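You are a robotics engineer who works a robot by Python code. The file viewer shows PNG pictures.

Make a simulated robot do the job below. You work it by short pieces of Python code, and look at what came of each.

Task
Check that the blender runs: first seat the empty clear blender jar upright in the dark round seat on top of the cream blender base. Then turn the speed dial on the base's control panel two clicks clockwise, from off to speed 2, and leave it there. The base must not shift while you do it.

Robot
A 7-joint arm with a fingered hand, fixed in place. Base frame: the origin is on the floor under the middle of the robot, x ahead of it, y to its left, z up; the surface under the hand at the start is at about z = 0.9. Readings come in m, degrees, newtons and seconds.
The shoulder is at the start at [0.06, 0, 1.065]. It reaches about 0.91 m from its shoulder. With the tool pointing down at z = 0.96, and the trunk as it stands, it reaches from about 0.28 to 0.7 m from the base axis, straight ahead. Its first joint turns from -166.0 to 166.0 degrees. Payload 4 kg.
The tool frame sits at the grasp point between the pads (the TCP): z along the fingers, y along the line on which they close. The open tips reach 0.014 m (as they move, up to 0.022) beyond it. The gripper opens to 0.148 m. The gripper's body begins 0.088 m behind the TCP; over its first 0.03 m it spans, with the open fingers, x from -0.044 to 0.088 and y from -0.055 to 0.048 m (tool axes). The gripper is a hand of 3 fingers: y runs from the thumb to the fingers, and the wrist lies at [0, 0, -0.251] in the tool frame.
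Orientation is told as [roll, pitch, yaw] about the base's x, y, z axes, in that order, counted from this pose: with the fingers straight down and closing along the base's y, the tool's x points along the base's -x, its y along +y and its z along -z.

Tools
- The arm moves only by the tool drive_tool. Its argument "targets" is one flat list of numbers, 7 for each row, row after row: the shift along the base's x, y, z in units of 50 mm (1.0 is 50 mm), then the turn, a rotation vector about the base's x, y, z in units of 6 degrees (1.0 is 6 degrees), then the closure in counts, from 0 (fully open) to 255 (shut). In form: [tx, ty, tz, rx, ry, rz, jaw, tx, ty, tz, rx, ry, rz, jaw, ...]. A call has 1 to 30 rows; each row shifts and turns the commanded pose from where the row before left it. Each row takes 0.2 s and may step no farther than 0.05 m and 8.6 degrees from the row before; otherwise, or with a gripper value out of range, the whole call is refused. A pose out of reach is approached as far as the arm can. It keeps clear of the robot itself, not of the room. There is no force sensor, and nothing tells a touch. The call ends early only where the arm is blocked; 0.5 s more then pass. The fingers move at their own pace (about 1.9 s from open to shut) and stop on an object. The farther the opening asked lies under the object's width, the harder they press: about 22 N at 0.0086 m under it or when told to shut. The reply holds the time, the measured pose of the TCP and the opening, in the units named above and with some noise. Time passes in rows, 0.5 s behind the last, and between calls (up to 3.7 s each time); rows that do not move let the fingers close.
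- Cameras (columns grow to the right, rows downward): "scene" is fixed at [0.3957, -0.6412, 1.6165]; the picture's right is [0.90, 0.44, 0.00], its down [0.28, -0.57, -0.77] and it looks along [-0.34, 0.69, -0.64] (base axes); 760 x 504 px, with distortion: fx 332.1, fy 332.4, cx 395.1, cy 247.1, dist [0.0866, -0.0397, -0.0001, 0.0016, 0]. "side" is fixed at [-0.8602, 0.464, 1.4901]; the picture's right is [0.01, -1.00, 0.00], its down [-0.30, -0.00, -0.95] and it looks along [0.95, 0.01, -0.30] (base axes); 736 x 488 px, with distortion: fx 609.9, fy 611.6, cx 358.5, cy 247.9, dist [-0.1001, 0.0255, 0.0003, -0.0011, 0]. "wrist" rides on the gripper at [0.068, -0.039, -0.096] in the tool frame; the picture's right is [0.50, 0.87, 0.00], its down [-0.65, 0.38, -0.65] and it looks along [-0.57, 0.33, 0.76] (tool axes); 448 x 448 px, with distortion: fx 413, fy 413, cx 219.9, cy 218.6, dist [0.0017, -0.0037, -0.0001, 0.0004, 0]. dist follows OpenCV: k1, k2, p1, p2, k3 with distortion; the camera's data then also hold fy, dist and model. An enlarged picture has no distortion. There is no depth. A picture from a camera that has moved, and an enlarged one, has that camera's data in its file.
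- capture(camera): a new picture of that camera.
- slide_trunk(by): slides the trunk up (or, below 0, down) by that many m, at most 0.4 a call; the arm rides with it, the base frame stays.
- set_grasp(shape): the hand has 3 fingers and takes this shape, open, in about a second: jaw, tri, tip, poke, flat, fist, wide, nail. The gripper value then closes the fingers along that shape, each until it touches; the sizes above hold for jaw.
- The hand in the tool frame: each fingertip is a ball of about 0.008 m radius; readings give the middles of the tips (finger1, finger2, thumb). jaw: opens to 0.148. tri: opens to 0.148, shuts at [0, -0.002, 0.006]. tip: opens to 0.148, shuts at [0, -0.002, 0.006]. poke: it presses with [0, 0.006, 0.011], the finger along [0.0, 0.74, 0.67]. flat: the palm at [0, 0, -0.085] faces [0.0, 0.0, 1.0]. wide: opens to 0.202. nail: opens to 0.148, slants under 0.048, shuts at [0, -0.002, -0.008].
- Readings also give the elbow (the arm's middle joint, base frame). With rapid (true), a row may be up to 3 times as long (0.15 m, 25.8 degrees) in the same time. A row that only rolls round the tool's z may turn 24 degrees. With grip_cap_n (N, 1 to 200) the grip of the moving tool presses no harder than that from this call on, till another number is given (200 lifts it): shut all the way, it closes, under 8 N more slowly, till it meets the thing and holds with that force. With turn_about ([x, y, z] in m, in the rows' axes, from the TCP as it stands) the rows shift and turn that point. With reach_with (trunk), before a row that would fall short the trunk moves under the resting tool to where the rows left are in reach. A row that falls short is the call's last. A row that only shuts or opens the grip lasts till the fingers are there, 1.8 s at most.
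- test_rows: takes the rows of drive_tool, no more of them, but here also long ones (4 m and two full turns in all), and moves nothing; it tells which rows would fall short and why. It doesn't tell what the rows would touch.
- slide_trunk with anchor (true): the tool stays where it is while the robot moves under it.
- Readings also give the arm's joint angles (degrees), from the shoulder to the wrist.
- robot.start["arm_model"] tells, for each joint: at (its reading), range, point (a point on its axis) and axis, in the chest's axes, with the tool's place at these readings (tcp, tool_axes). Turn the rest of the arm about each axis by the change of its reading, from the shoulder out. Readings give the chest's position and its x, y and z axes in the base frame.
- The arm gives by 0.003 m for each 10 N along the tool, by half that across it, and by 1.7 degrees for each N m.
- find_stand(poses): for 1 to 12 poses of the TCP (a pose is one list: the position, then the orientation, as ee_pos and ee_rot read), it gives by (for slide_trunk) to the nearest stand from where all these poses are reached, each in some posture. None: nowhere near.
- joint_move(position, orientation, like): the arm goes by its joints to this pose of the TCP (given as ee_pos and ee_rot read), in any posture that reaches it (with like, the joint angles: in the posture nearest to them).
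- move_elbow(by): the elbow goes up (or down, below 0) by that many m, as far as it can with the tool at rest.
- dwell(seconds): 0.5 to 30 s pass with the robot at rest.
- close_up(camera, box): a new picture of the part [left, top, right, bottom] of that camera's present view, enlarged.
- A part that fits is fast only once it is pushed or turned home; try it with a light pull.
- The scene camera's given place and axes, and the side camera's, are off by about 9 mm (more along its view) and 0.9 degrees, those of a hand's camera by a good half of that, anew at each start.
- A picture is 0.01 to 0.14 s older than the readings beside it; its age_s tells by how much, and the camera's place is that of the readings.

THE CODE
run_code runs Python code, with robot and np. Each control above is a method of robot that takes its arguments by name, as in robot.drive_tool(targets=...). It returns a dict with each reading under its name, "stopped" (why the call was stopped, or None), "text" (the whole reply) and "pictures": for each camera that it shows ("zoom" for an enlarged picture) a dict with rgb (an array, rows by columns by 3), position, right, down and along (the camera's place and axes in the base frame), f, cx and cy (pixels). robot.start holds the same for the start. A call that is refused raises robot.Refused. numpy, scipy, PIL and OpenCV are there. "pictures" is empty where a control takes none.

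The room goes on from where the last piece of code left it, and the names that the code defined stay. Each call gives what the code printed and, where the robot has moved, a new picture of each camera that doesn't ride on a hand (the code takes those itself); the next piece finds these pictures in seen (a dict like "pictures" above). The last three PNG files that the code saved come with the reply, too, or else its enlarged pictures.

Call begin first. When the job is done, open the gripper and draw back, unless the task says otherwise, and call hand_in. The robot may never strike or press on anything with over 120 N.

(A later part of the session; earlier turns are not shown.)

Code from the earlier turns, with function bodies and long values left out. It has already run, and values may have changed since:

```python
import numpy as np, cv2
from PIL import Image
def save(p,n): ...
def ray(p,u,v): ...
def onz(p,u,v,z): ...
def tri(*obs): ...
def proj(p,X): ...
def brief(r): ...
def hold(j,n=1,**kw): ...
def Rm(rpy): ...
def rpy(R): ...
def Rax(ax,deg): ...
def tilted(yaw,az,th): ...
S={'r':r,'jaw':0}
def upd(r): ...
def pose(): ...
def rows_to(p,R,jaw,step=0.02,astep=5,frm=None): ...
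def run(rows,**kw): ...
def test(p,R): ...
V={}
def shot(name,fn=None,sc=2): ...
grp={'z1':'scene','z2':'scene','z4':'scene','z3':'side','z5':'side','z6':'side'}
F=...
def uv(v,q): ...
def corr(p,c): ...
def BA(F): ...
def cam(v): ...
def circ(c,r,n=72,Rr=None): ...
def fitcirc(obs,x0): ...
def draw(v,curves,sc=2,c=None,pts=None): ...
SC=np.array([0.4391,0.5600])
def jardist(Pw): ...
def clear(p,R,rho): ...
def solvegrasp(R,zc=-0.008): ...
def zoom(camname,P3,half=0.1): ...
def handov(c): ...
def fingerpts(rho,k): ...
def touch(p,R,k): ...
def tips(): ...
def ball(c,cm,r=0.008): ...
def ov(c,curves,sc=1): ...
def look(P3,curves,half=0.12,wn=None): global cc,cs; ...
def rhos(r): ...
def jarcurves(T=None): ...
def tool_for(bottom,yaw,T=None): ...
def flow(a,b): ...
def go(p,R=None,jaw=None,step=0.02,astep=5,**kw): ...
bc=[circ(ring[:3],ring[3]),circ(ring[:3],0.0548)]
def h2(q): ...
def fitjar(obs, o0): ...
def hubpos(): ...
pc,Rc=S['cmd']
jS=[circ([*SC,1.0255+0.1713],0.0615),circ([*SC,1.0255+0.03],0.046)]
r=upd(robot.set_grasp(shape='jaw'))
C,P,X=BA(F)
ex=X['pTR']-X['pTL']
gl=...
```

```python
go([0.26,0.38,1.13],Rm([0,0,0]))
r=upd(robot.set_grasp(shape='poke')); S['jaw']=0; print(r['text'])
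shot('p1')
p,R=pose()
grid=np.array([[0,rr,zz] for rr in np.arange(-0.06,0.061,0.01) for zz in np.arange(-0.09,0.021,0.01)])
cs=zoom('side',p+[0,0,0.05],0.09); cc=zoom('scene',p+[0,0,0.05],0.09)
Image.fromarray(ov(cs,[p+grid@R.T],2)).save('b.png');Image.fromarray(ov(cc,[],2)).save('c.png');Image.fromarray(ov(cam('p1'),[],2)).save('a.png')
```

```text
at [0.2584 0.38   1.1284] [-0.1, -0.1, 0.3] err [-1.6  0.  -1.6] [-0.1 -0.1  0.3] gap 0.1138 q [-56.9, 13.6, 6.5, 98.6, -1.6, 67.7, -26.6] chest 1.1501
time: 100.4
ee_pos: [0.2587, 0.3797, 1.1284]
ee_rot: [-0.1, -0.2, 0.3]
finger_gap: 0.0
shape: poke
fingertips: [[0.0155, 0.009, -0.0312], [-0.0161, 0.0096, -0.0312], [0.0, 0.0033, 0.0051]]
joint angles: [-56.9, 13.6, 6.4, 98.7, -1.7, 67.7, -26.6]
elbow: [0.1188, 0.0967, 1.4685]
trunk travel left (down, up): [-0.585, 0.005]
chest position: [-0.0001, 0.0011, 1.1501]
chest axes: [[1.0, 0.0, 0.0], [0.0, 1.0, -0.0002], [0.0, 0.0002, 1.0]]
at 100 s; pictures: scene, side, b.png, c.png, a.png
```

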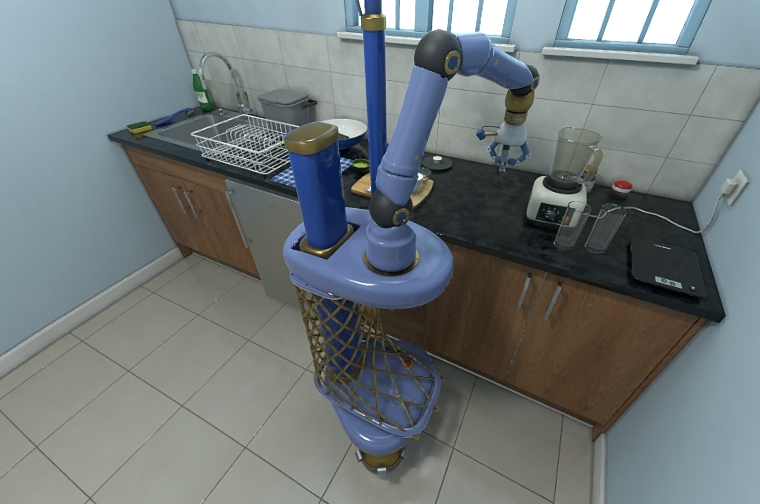

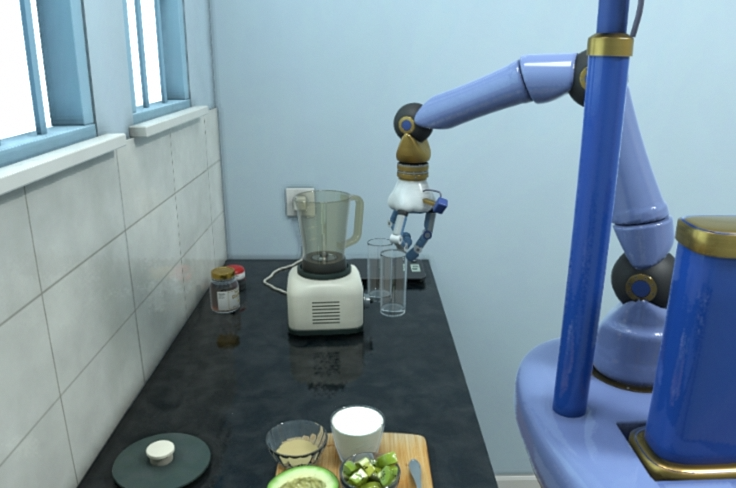

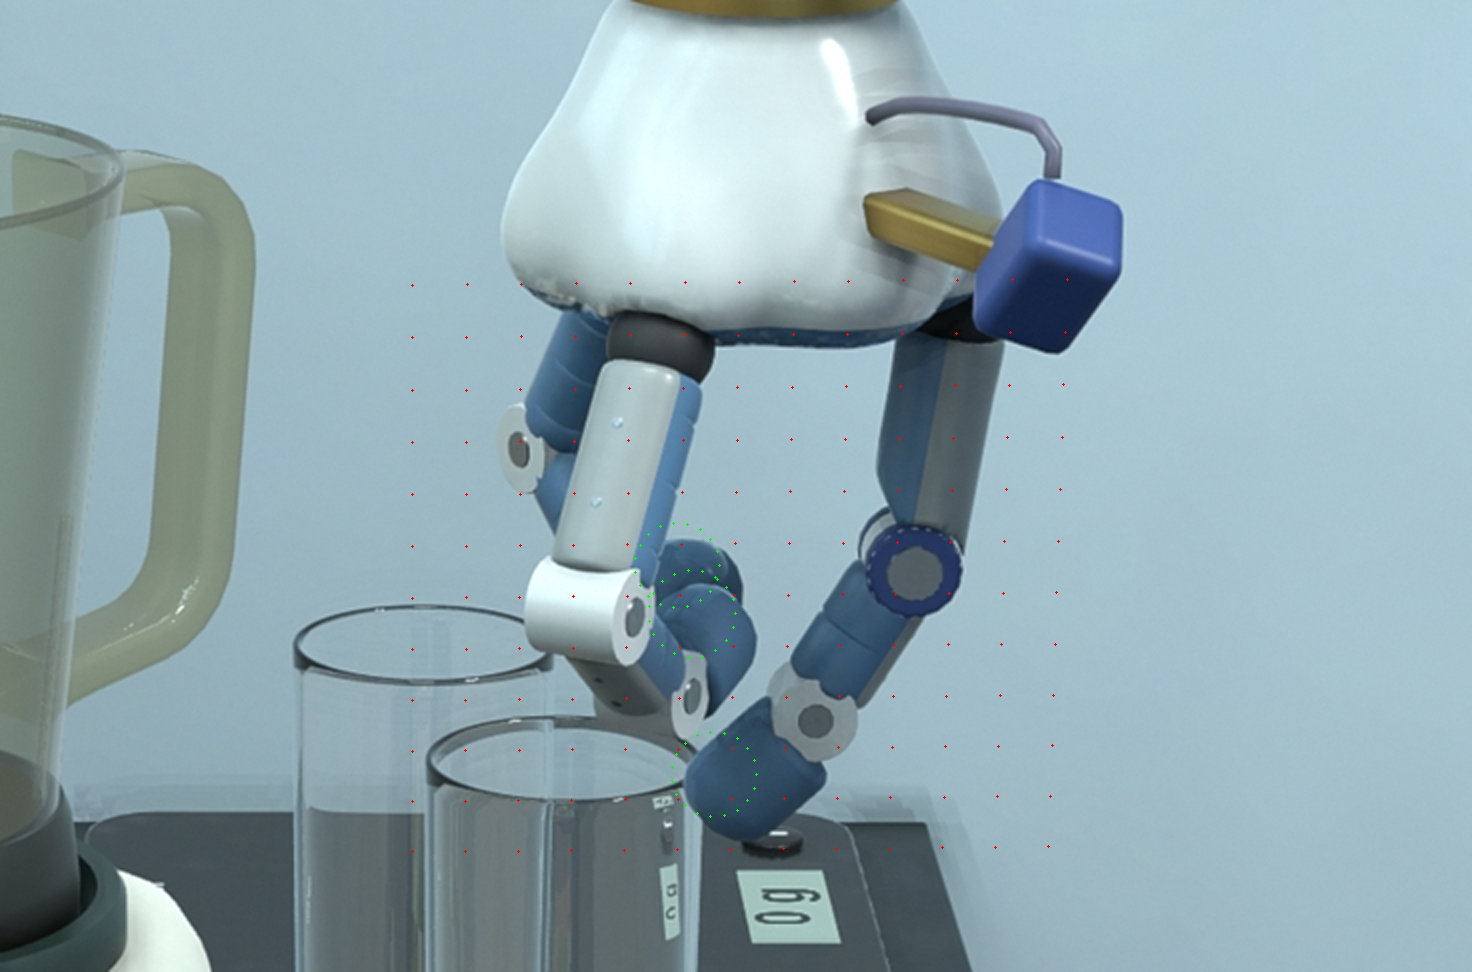

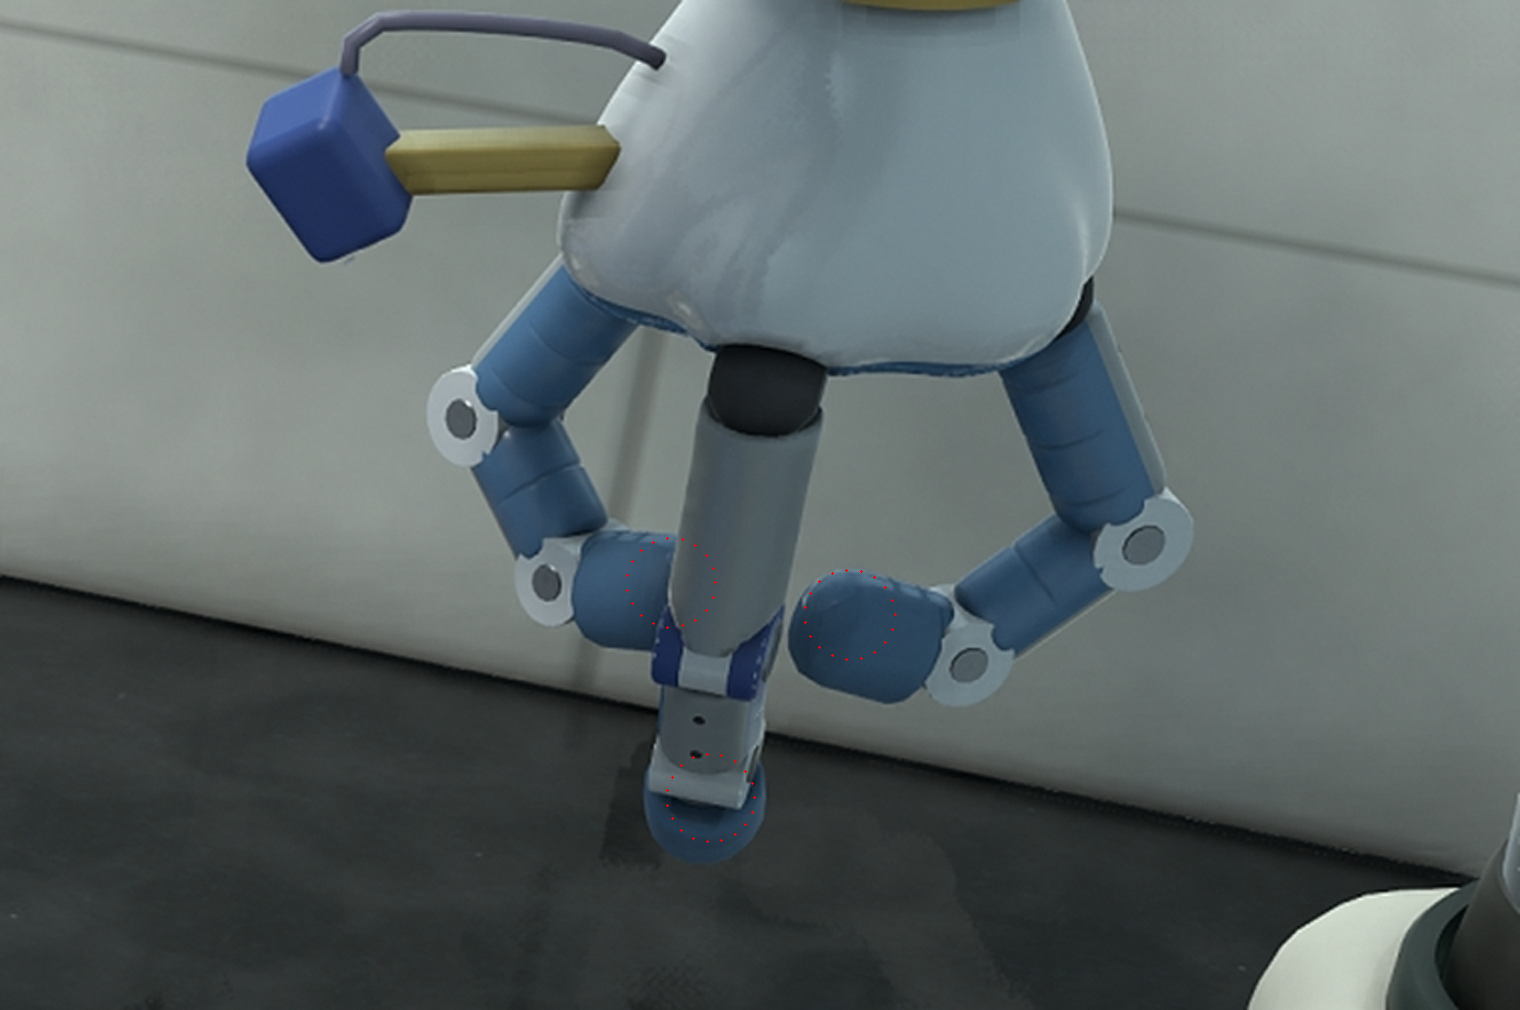

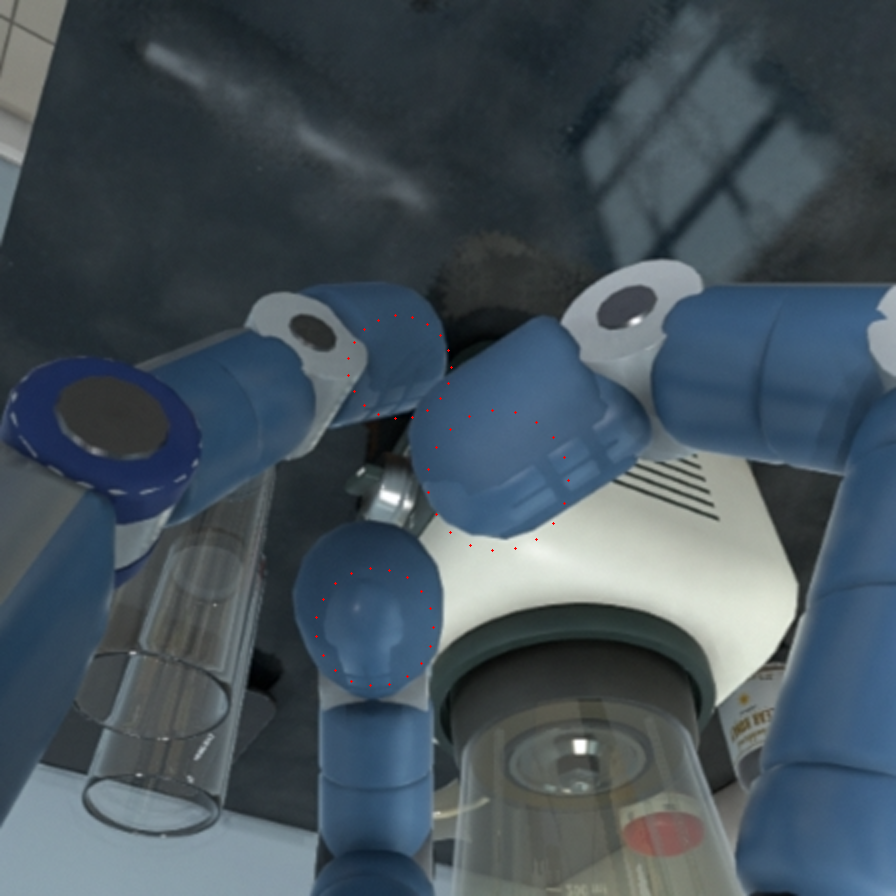

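```python
def dialframe():
    global D0,eD,nD
    a=np.radians(5.2); eD=np.array([np.cos(a),np.sin(a),0]); nD=np.array([np.sin(a),-np.cos(a),0])
    Ns=np.array([X[k] for k in('n0','n1','n2','n3')]); ang=np.radians([-60,-20,20,60])
    D0=np.mean(Ns-0.026*(np.sin(ang)[:,None]*eD+np.cos(ang)[:,None]*np.array([0,0,1.])),0); print('D0',D0, 'mark',dco(X['mark']))
up=np.array([0,0,1.])
def dpt(e,z,n): return D0+e*eD+z*up+n*nD
def dco(Pw): d=np.array(Pw)-D0; return np.array([d@eD,d@up,d@nD]).T
dialframe()
def seg(pts,r): 
    pts=np.array(pts); L=np.vstack([np.linspace(pts[i],pts[i+1],6) for i in range(len(pts)-1)]); return np.c_[L,np.full(len(L),r)]
TIP=np.array([0,0.001,0.007])   # middle of the visible pad's end
def fing(a):
    u=np.array([np.cos(np.radians(a)),np.sin(np.radians(a)),0]); return [u*r_+[0,0,z_] for r_,z_ in((0.035,-0.086),(0.064,-0.046),(0.037,-0.026),(0.018,-0.031))]
parts={'thumb':seg([[0,-0.037,-0.086],[0,-0.031,-0.036],[0,-0.014,-0.008]],0.0115),'f1':seg(fing(30),0.012),'f2':seg(fing(150),0.012),
 'body':np.array([[0.028*np.cos(a),0.028*np.sin(a),-0.105,0.024] for a in np.radians(np.arange(0,360,30))]+[[0,0,z_,0.036] for z_ in(-0.13,-0.16,-0.19,-0.22)]+[[0,0,-0.251,0.045]]),
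 'cam':np.array([[0.074,-0.043,-0.104,0.022]])}
def clearance(p,R):
    out={}
    for k,A in parts.items():
        W=p+A[:,:3]@R.T; r_=A[:,3]; d=dco(W)
        g=np.hypot(np.maximum(np.hypot(*(W[:,:2]-gl[:2]).T)-0.032,0),np.maximum(W[:,2]-1.05,0))-r_
        t=W[:,2]-0.904-r_
        b=np.linalg.norm(np.maximum(np.c_[np.abs(d[:,0]-0.014)-0.088,W[:,2]-1.037,d[:,2]],0),axis=1)-r_
        dl=np.hypot(np.maximum(np.hypot(d[:,0],d[:,1])-0.018,0),np.maximum(d[:,2]-0.025,0))-r_
        j=np.hypot(np.maximum(np.hypot(*(W[:,:2]-SC).T)-0.065,0),np.maximum(W[:,2]-1.2,0))-r_
        for nm,v in(('glass',g),('table',t),('base',b),('dial',dl),('jar',j)):
            if nm not in out or v.min()<out[nm][0]: out[nm]=(round(float(v.min())*1000),k) if nm not in out or v.min()*1000<out[nm][0] else out[nm]
    return out
def Rpoke(phi,tilt):
    t=np.sin(np.radians(phi))*eD+np.cos(np.radians(phi))*up
    z=-np.cos(np.radians(tilt))*nD-np.sin(np.radians(tilt))*t; y=-np.sin(np.radians(tilt))*nD+np.cos(np.radians(tilt))*t
    return np.stack([np.cross(y,z),y,z],1)
def tipat(th,a=0.012,b=0.0135,n=0.026):
    th=np.radians(th); return dpt(a*np.sin(th)-b*np.cos(th),a*np.cos(th)+b*np.sin(th),n)
for phi,tilt in((-35,48),(-45,42),(-40,55),(-50,50)):
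    R=Rpoke(phi,tilt); print(phi,tilt,rpy(R).round(1),R[:,2])
    for th in(-70,-20,20): print('   ',th,clearance(tipat(th)-R@TIP,R))
RP=Rpoke(-40,48)
test(dpt(-0.05,0.03,0.08),RP)
```

```text
D0 [0.4324 0.4733 0.9556] mark [-0.0089  0.0049  0.0251]
-35 48 [ 42.  -35.    5.2] [ 0.3639  0.705  -0.6087]
    -70 {'glass': (33, 'f2'), 'table': (22, 'cam'), 'base': (23, 'f1'), 'dial': (11, 'thumb'), 'jar': (46, 'f2')}
    -20 {'glass': (34, 'f2'), 'table': (37, 'cam'), 'base': (23, 'f1'), 'dial': (11, 'thumb'), 'jar': (47, 'f2')}
    20 {'glass': (27, 'f2'), 'table': (46, 'cam'), 'base': (23, 'f1'), 'dial': (11, 'thumb'), 'jar': (45, 'f2')}
-45 42 [ 48.  -45.    5.2] [ 0.4038  0.783  -0.4731]
    -70 {'glass': (35, 'thumb'), 'table': (-2, 'cam'), 'base': (27, 'f2'), 'dial': (11, 'thumb'), 'jar': (52, 'f2')}
    -20 {'glass': (36, 'thumb'), 'table': (13, 'cam'), 'base': (27, 'f2'), 'dial': (11, 'thumb'), 'jar': (52, 'f2')}
    20 {'glass': (28, 'thumb'), 'table': (23, 'cam'), 'base': (27, 'f2'), 'dial': (11, 'thumb'), 'jar': (50, 'f2')}
-40 55 [ 35.  -40.    5.2] [ 0.4724  0.6189 -0.6275]
    -70 {'glass': (41, 'thumb'), 'table': (24, 'cam'), 'base': (19, 'f2'), 'dial': (10, 'thumb'), 'jar': (43, 'f2')}
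    -20 {'glass': (42, 'thumb'), 'table': (39, 'cam'), 'base': (19, 'f2'), 'dial': (11, 'thumb'), 'jar': (43, 'f2')}
    20 {'glass': (34, 'thumb'), 'table': (48, 'cam'), 'base': (19, 'f2'), 'dial': (11, 'thumb'), 'jar': (41, 'f2')}
-50 50 [ 40.  -50.    5.2] [ 0.5262  0.6933 -0.4924]
    -70 {'glass': (40, 'thumb'), 'table': (1, 'cam'), 'base': (22, 'f2'), 'dial': (11, 'thumb'), 'jar': (48, 'f2')}
    -20 {'glass': (41, 'thumb'), 'table': (16, 'cam'), 'base': (22, 'f2'), 'dial': (11, 'thumb'), 'jar': (49, 'f2')}
    20 {'glass': (33, 'thumb'), 'table': (25, 'cam'), 'base': (22, 'f2'), 'dial': (11, 'thumb'), 'jar': (46, 'f2')}
every row is in reach
fingertips at the last pose, as now bent (base frame): [[0.361, 0.372, 0.998], [0.385, 0.374, 1.018], [0.391, 0.394, 0.983]]
at 100 s; pictures: scene, side
```

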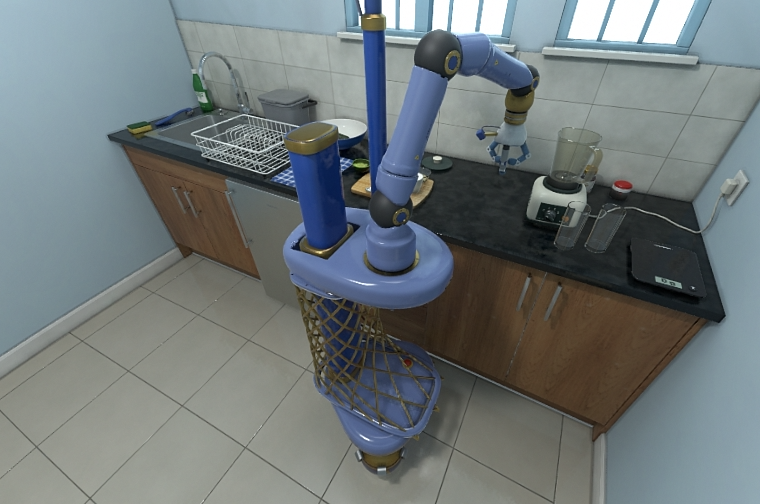

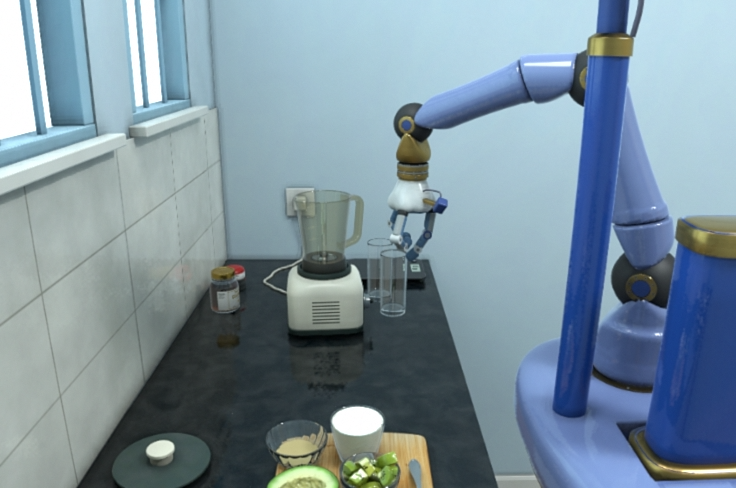

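```python
RP=Rpoke(-33,48)
p1=dpt(-0.07,0.09,0.11); print(clearance(p1,RP)); test(p1,RP)
r=go(p1,RP,step=0.015,astep=3)
if not r['stopped']:
    p2=dpt(-0.03,0.015,0.075); print(clearance(p2,RP))
    r=go(p2,RP,step=0.012); print(r['elbow'],r['fingertips'])
shot('p2')
def dcirc(rad,n,N=36): t=np.linspace(0,2*np.pi,N+1); return np.array([dpt(rad*np.cos(a),rad*np.sin(a),n) for a in t])
def ridge(th,n=0.0245,L=0.016,w=0.004):
    th=np.radians(th); u=np.array([np.sin(th),np.cos(th)]); v=np.array([np.cos(th),-np.sin(th)])
    return np.array([dpt(*(a*u+b*v),n) for a in np.linspace(-L,L,11) for b in(-w,w)])
def dcur(th): return [dcirc(0.0167,0.0148),ridge(th),np.array([X[k] for k in('n0','n1','n2','n3','pTL','pTR','pBL','led')])]
look(dpt(0,0.01,0.035),dcur(-60),0.06,'p2')
```

```text
{'glass': (89, 'f2'), 'table': (120, 'cam'), 'base': (110, 'f1'), 'dial': (125, 'thumb'), 'jar': (136, 'f2')}
every row is in reach
fingertips at the last pose, as now bent (base frame): [[0.346, 0.34, 1.062], [0.372, 0.343, 1.079], [0.374, 0.362, 1.044]]
at [0.3711 0.3567 1.0458] [41.9, -33.1, 5.6] err [-1.6 -0.7  0.2] [-0.1 -0.1  0.3] gap 0.0 q [17.9, 23.7, 62.4, 140.3, -8.9, -18.5, -65.5] chest 1.1506
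{'glass': (30, 'f2'), 'table': (45, 'cam'), 'base': (67, 'f2'), 'dial': (55, 'thumb'), 'jar': (91, 'f2')}
at [0.4086 0.3953 0.9698] [41.8, -32.9, 5.5] err [-0.8 -0.5 -0.8] [-0.2  0.1  0.2] gap 0.0 q [-2.1, 39.6, 43.0, 130.5, -5.4, -26.2, -75.6] chest 1.1506
[0.2941, 0.0334, 1.3927] [[0.0165, 0.009, -0.032], [-0.0155, 0.0097, -0.0317], [-0.0001, 0.0, 0.0063]]
at 108 s; pictures: scene, side, b.png, c.png, a.png
```

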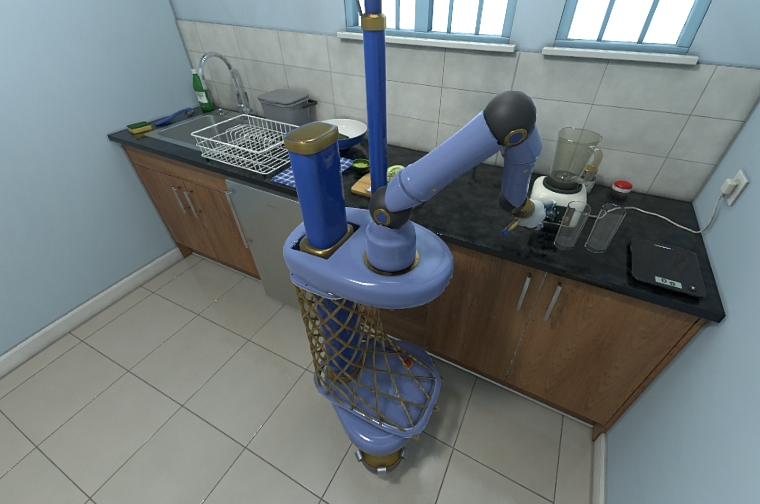

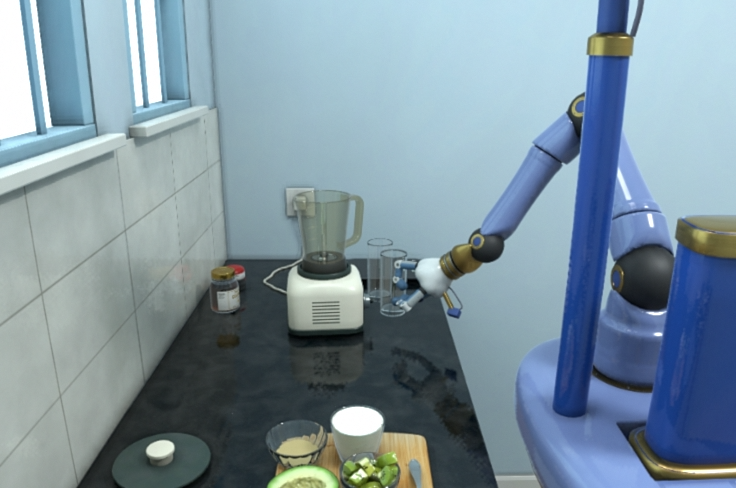

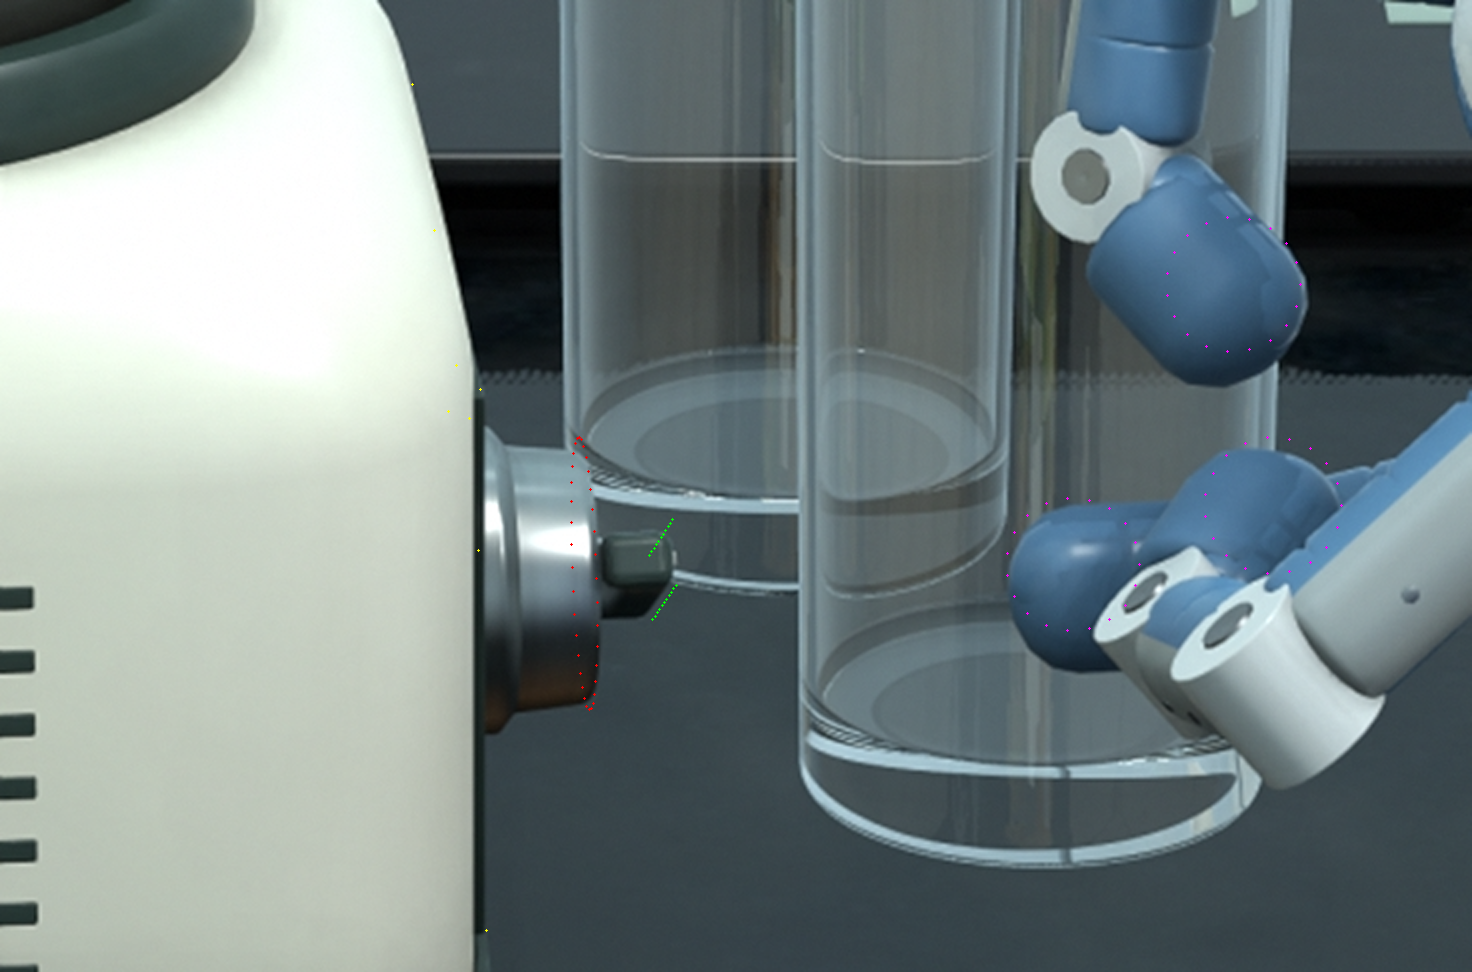

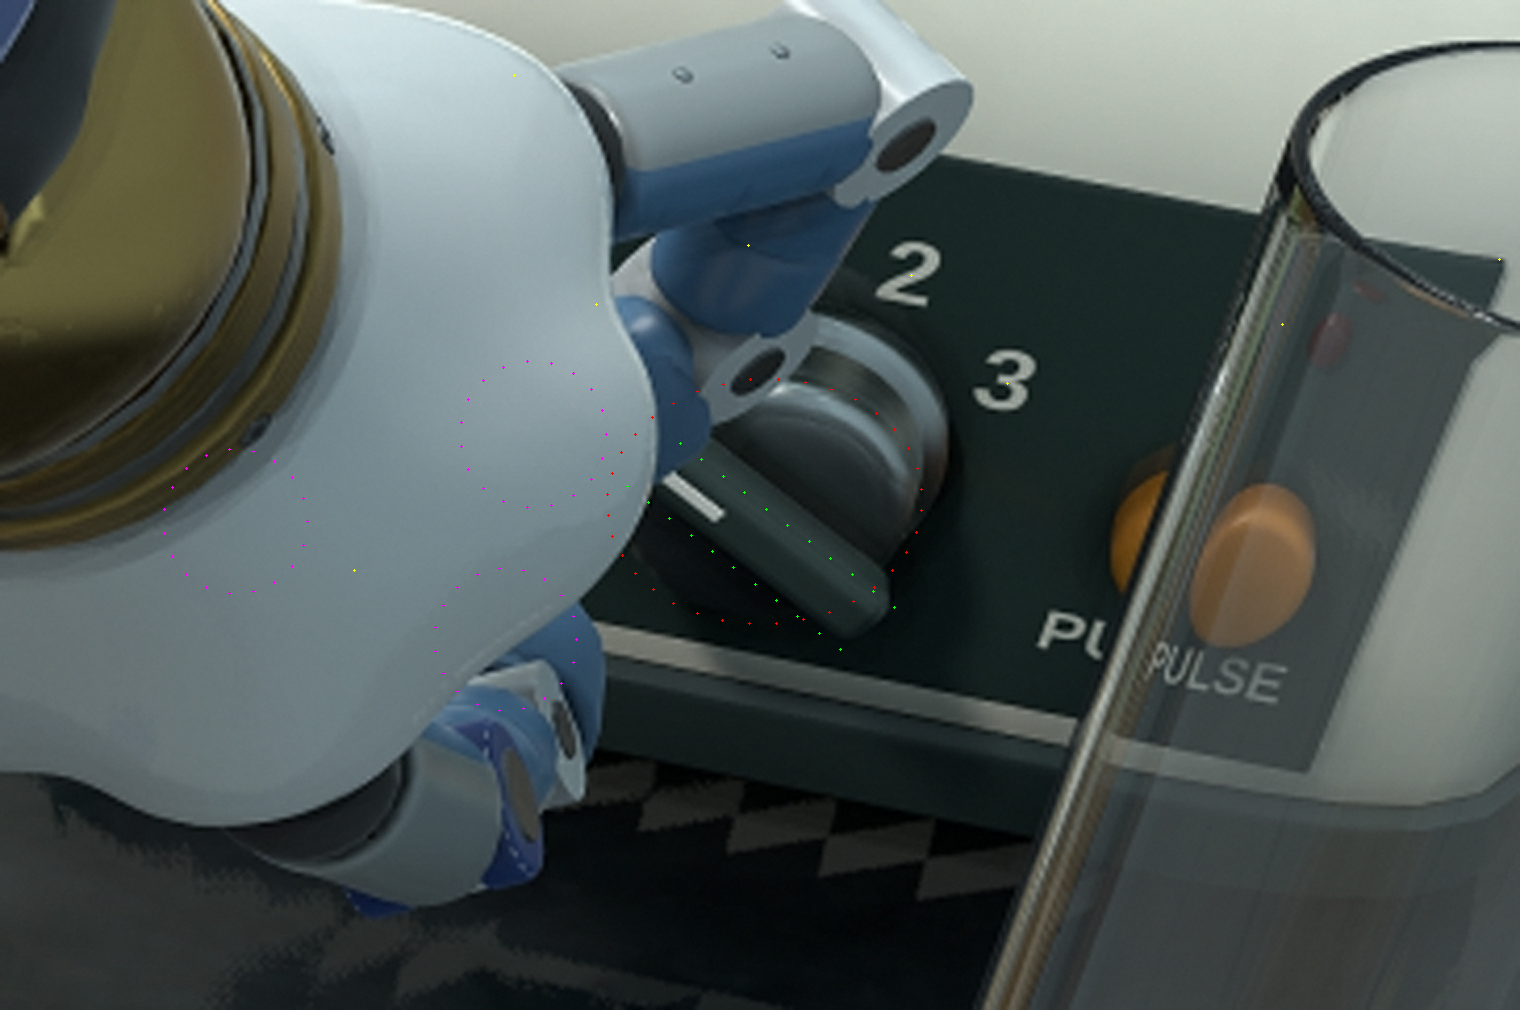

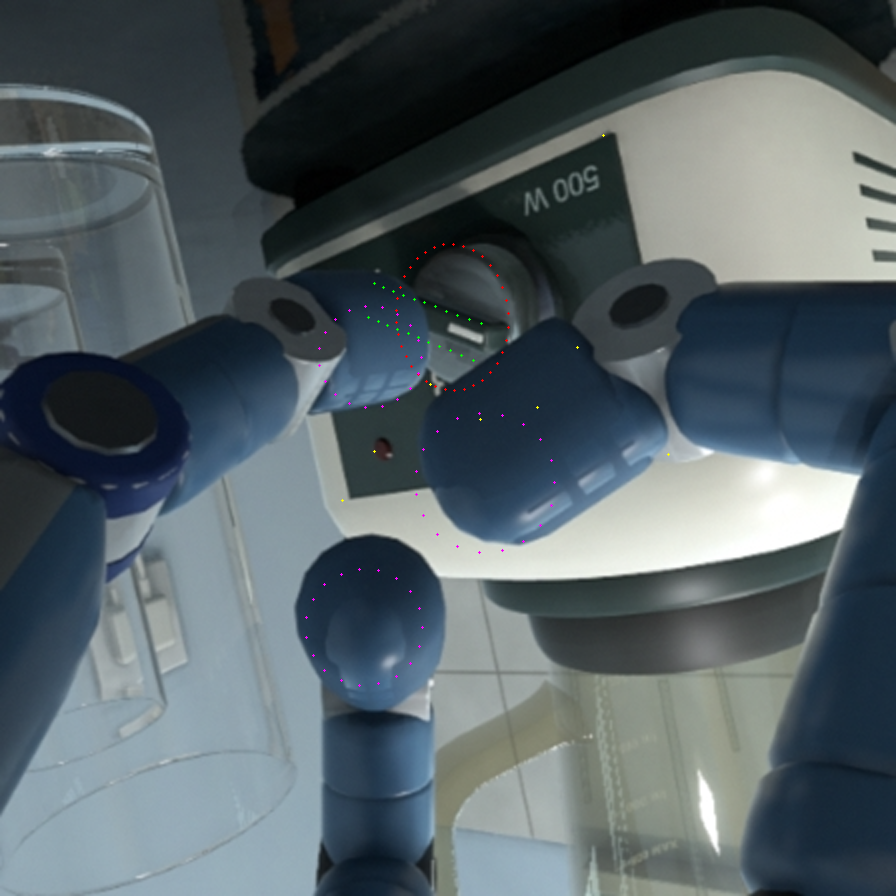

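```python
TIP=np.array([0,0,0.0063])
def tipgo(Pw,step=0.003):
    r=go(Pw-RP@TIP,RP,step=step); print('   tip (e,z,n) mm',(dco(tips()[2])*1000).round(1),r['fingertips'][2]); return r
Pst=tipat(-60,0.011,0.018,0.031); print(clearance(Pst-RP@TIP,RP))
tipgo(Pst+0.02*nD,0.008); tipgo(Pst,0.004)
shot('p3'); look(dpt(0,0.01,0.035),dcur(-60),0.06,'p3')
```

```text
{'glass': (31, 'f2'), 'table': (24, 'cam'), 'base': (27, 'f2'), 'dial': (14, 'f2'), 'jar': (50, 'f2')}
at [0.4157 0.4153 0.9484] [41.8, -32.9, 5.5] err [-0.8 -1.1 -1. ] [-0.2  0.1  0.2] gap 0.0 q [-6.3, 44.4, 40.7, 126.4, -2.8, -27.5, -78.9] chest 1.1496
   tip (e,z,n) mm [-19.3 -11.1  52. ] [-0.0001, 0.0, 0.0063]
at [0.4119 0.4343 0.949 ] [41.8, -32.9, 5.5] err [-2.7 -2.  -0.4] [-0.2  0.1  0.2] gap 0.0 q [-10.3, 44.8, 39.4, 124.1, -0.1, -27.2, -79.2] chest 1.1496
   tip (e,z,n) mm [-21.4 -10.5  32.7] [-0.0001, 0.0, 0.0063]
at 110 s; pictures: scene, side, b.png, c.png, a.png
```

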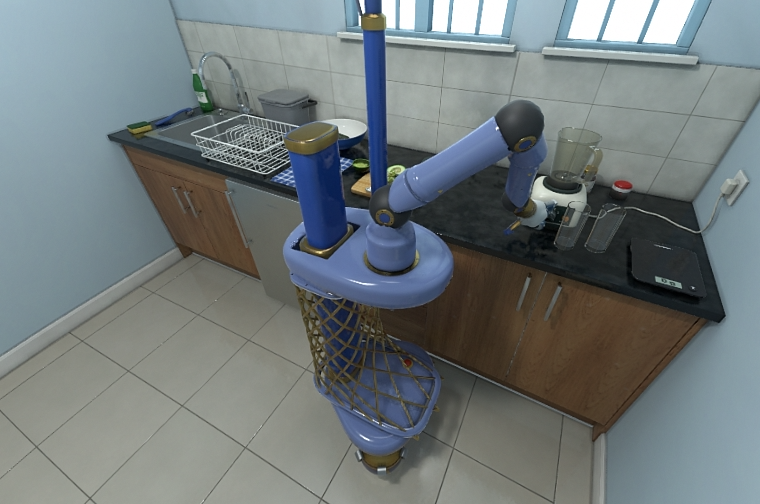

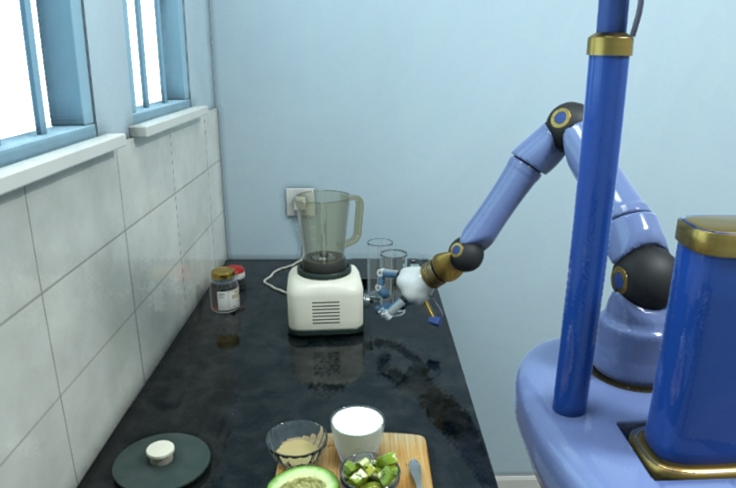

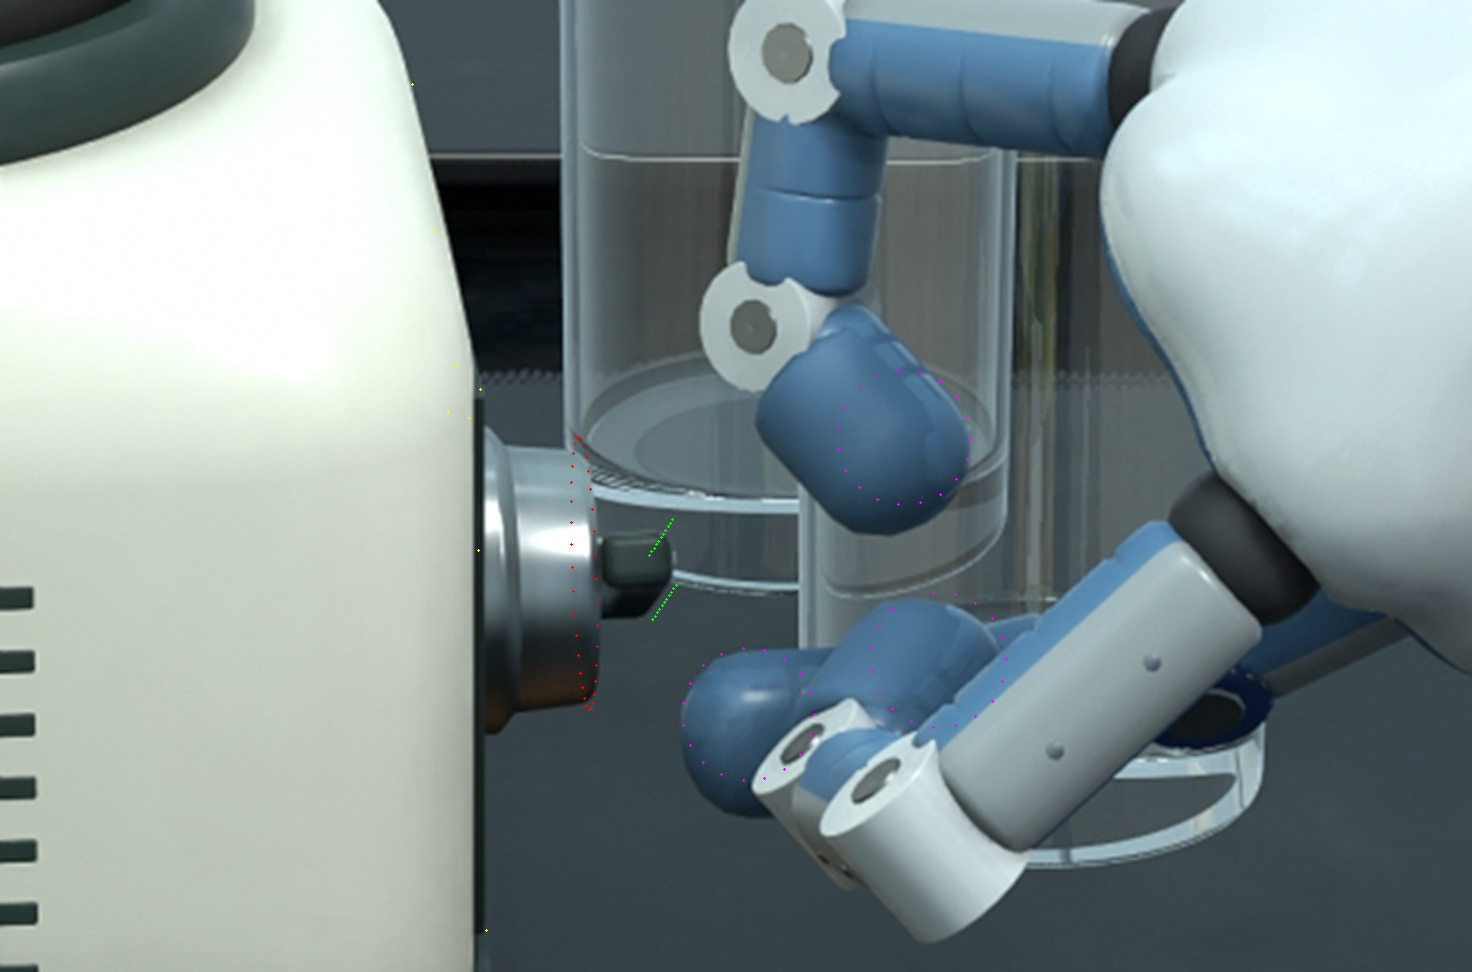

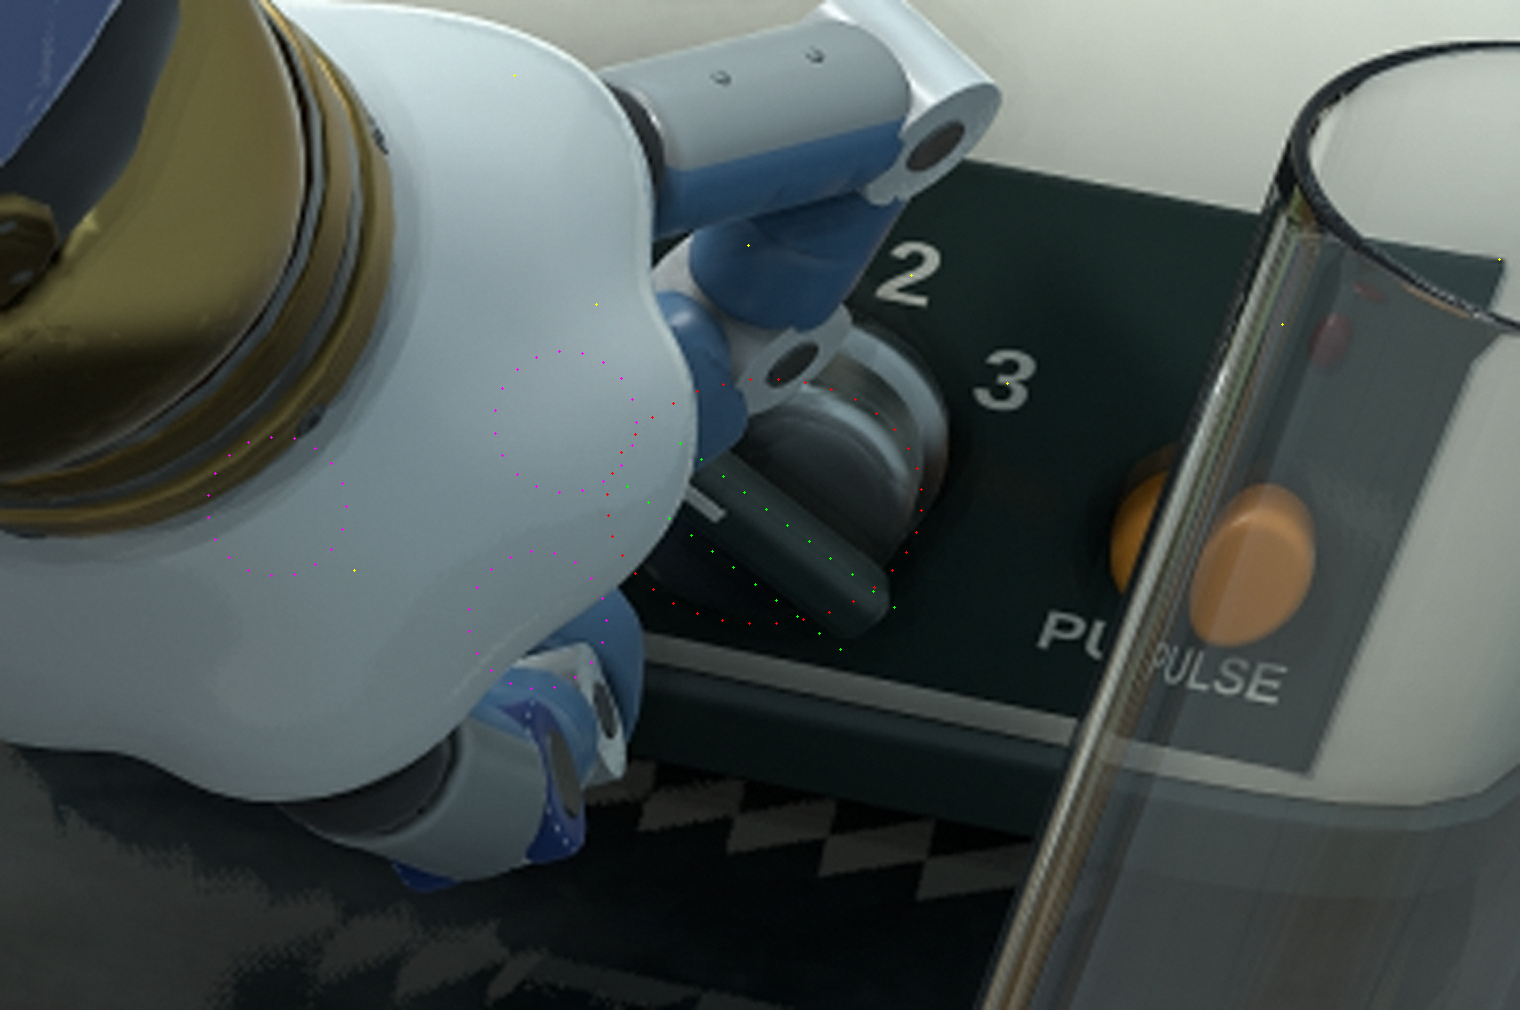

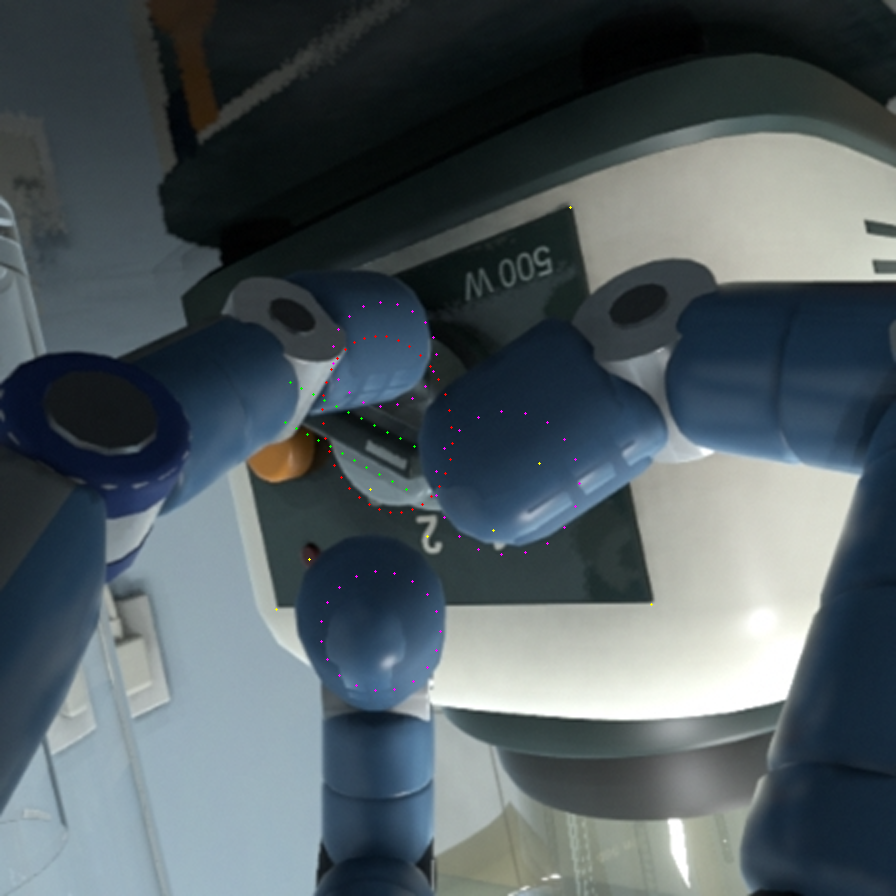

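```python
REF={'side':cs['rgb'].copy(),'scene':cc['rgb'].copy()}
def subpix(img,ref,box,m=12):
    g=cv2.cvtColor(img,cv2.COLOR_RGB2GRAY).astype(np.float32); t=cv2.cvtColor(ref,cv2.COLOR_RGB2GRAY).astype(np.float32)[box[1]:box[3],box[0]:box[2]]
    x0,y0=max(0,box[0]-m),max(0,box[1]-m)
    M=cv2.matchTemplate(g[y0:box[3]+m,x0:box[2]+m],t,cv2.TM_CCOEFF_NORMED); _,s,_,l=cv2.minMaxLoc(M)
    return l[0]+x0-box[0],l[1]+y0-box[1],round(s,2)
frames=[]
def check(th,tag=''):
    global cs,cc
    cs=zoom('side',dpt(0,0.01,0.035),0.06); cc=zoom('scene',dpt(0,0.01,0.035),0.06); w=shot('tmp')
    a=subpix(cs['rgb'],REF['side'],(12,12,200,110)); b=subpix(cc['rgb'],REF['scene'],(515,295,660,395))
    print('   base shift px (4 px/mm): side',a,'scene',b)
    A=cv2.resize(cs['rgb'][130:440,180:490],(560,560),interpolation=cv2.INTER_CUBIC); B=cv2.resize(cc['rgb'][70:400,230:560],(560,560),interpolation=cv2.INTER_CUBIC); W=cv2.resize(w['rgb'][90:310,90:310][::-1,::-1],(560,560),interpolation=cv2.INTER_CUBIC)
    im=np.ascontiguousarray(np.hstack([A,B,W])); cv2.putText(im,f'{th} {tag}',(10,30),0,1,(255,0,0),2); frames.append(im)
    return max(abs(a[0]),abs(a[1]),abs(b[0]),abs(b[1]))
def show(n=3):
    for i,f in enumerate(frames[-n:]): Image.fromarray(f).save(f'f{i}.png')
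OFF=0.0015*eD; NC=0.0228
tipgo(tipat(-60,0.011,0.018,NC)+OFF,0.002); check(-60,'in')
tipgo(tipat(-60,0.012,0.0125,NC)+OFF,0.0015); check(-60,'near')
show(2)
```

```text
at [0.4138 0.4453 0.948 ] [41.8, -32.9, 5.5] err [-1.6  0.7 -1.4] [-0.2  0.1  0.2] gap 0.0 q [-12.0, 45.0, 38.7, 122.5, 1.0, -26.6, -79.3] chest 1.1496
   tip (e,z,n) mm [-18.5 -11.5  21.9] [-0.0001, 0.0, 0.0063]
   base shift px (4 px/mm): side (0, 0, 1.0) scene (0, 0, 1.0)
at [0.416  0.4445 0.9537] [41.8, -33.1, 5.5] err [-1.3 -0.2 -1. ] [-0.2 -0.1  0.2] gap 0.0 q [-11.6, 44.3, 39.0, 122.3, 0.9, -25.7, -79.0] chest 1.1496
   tip (e,z,n) mm [-16.3  -5.8  22.9] [-0.0001, 0.0, 0.0063]
   base shift px (4 px/mm): side (0, 0, 1.0) scene (0, 0, 1.0)
at 113 s; pictures: scene, side, f0.png, f1.png
```

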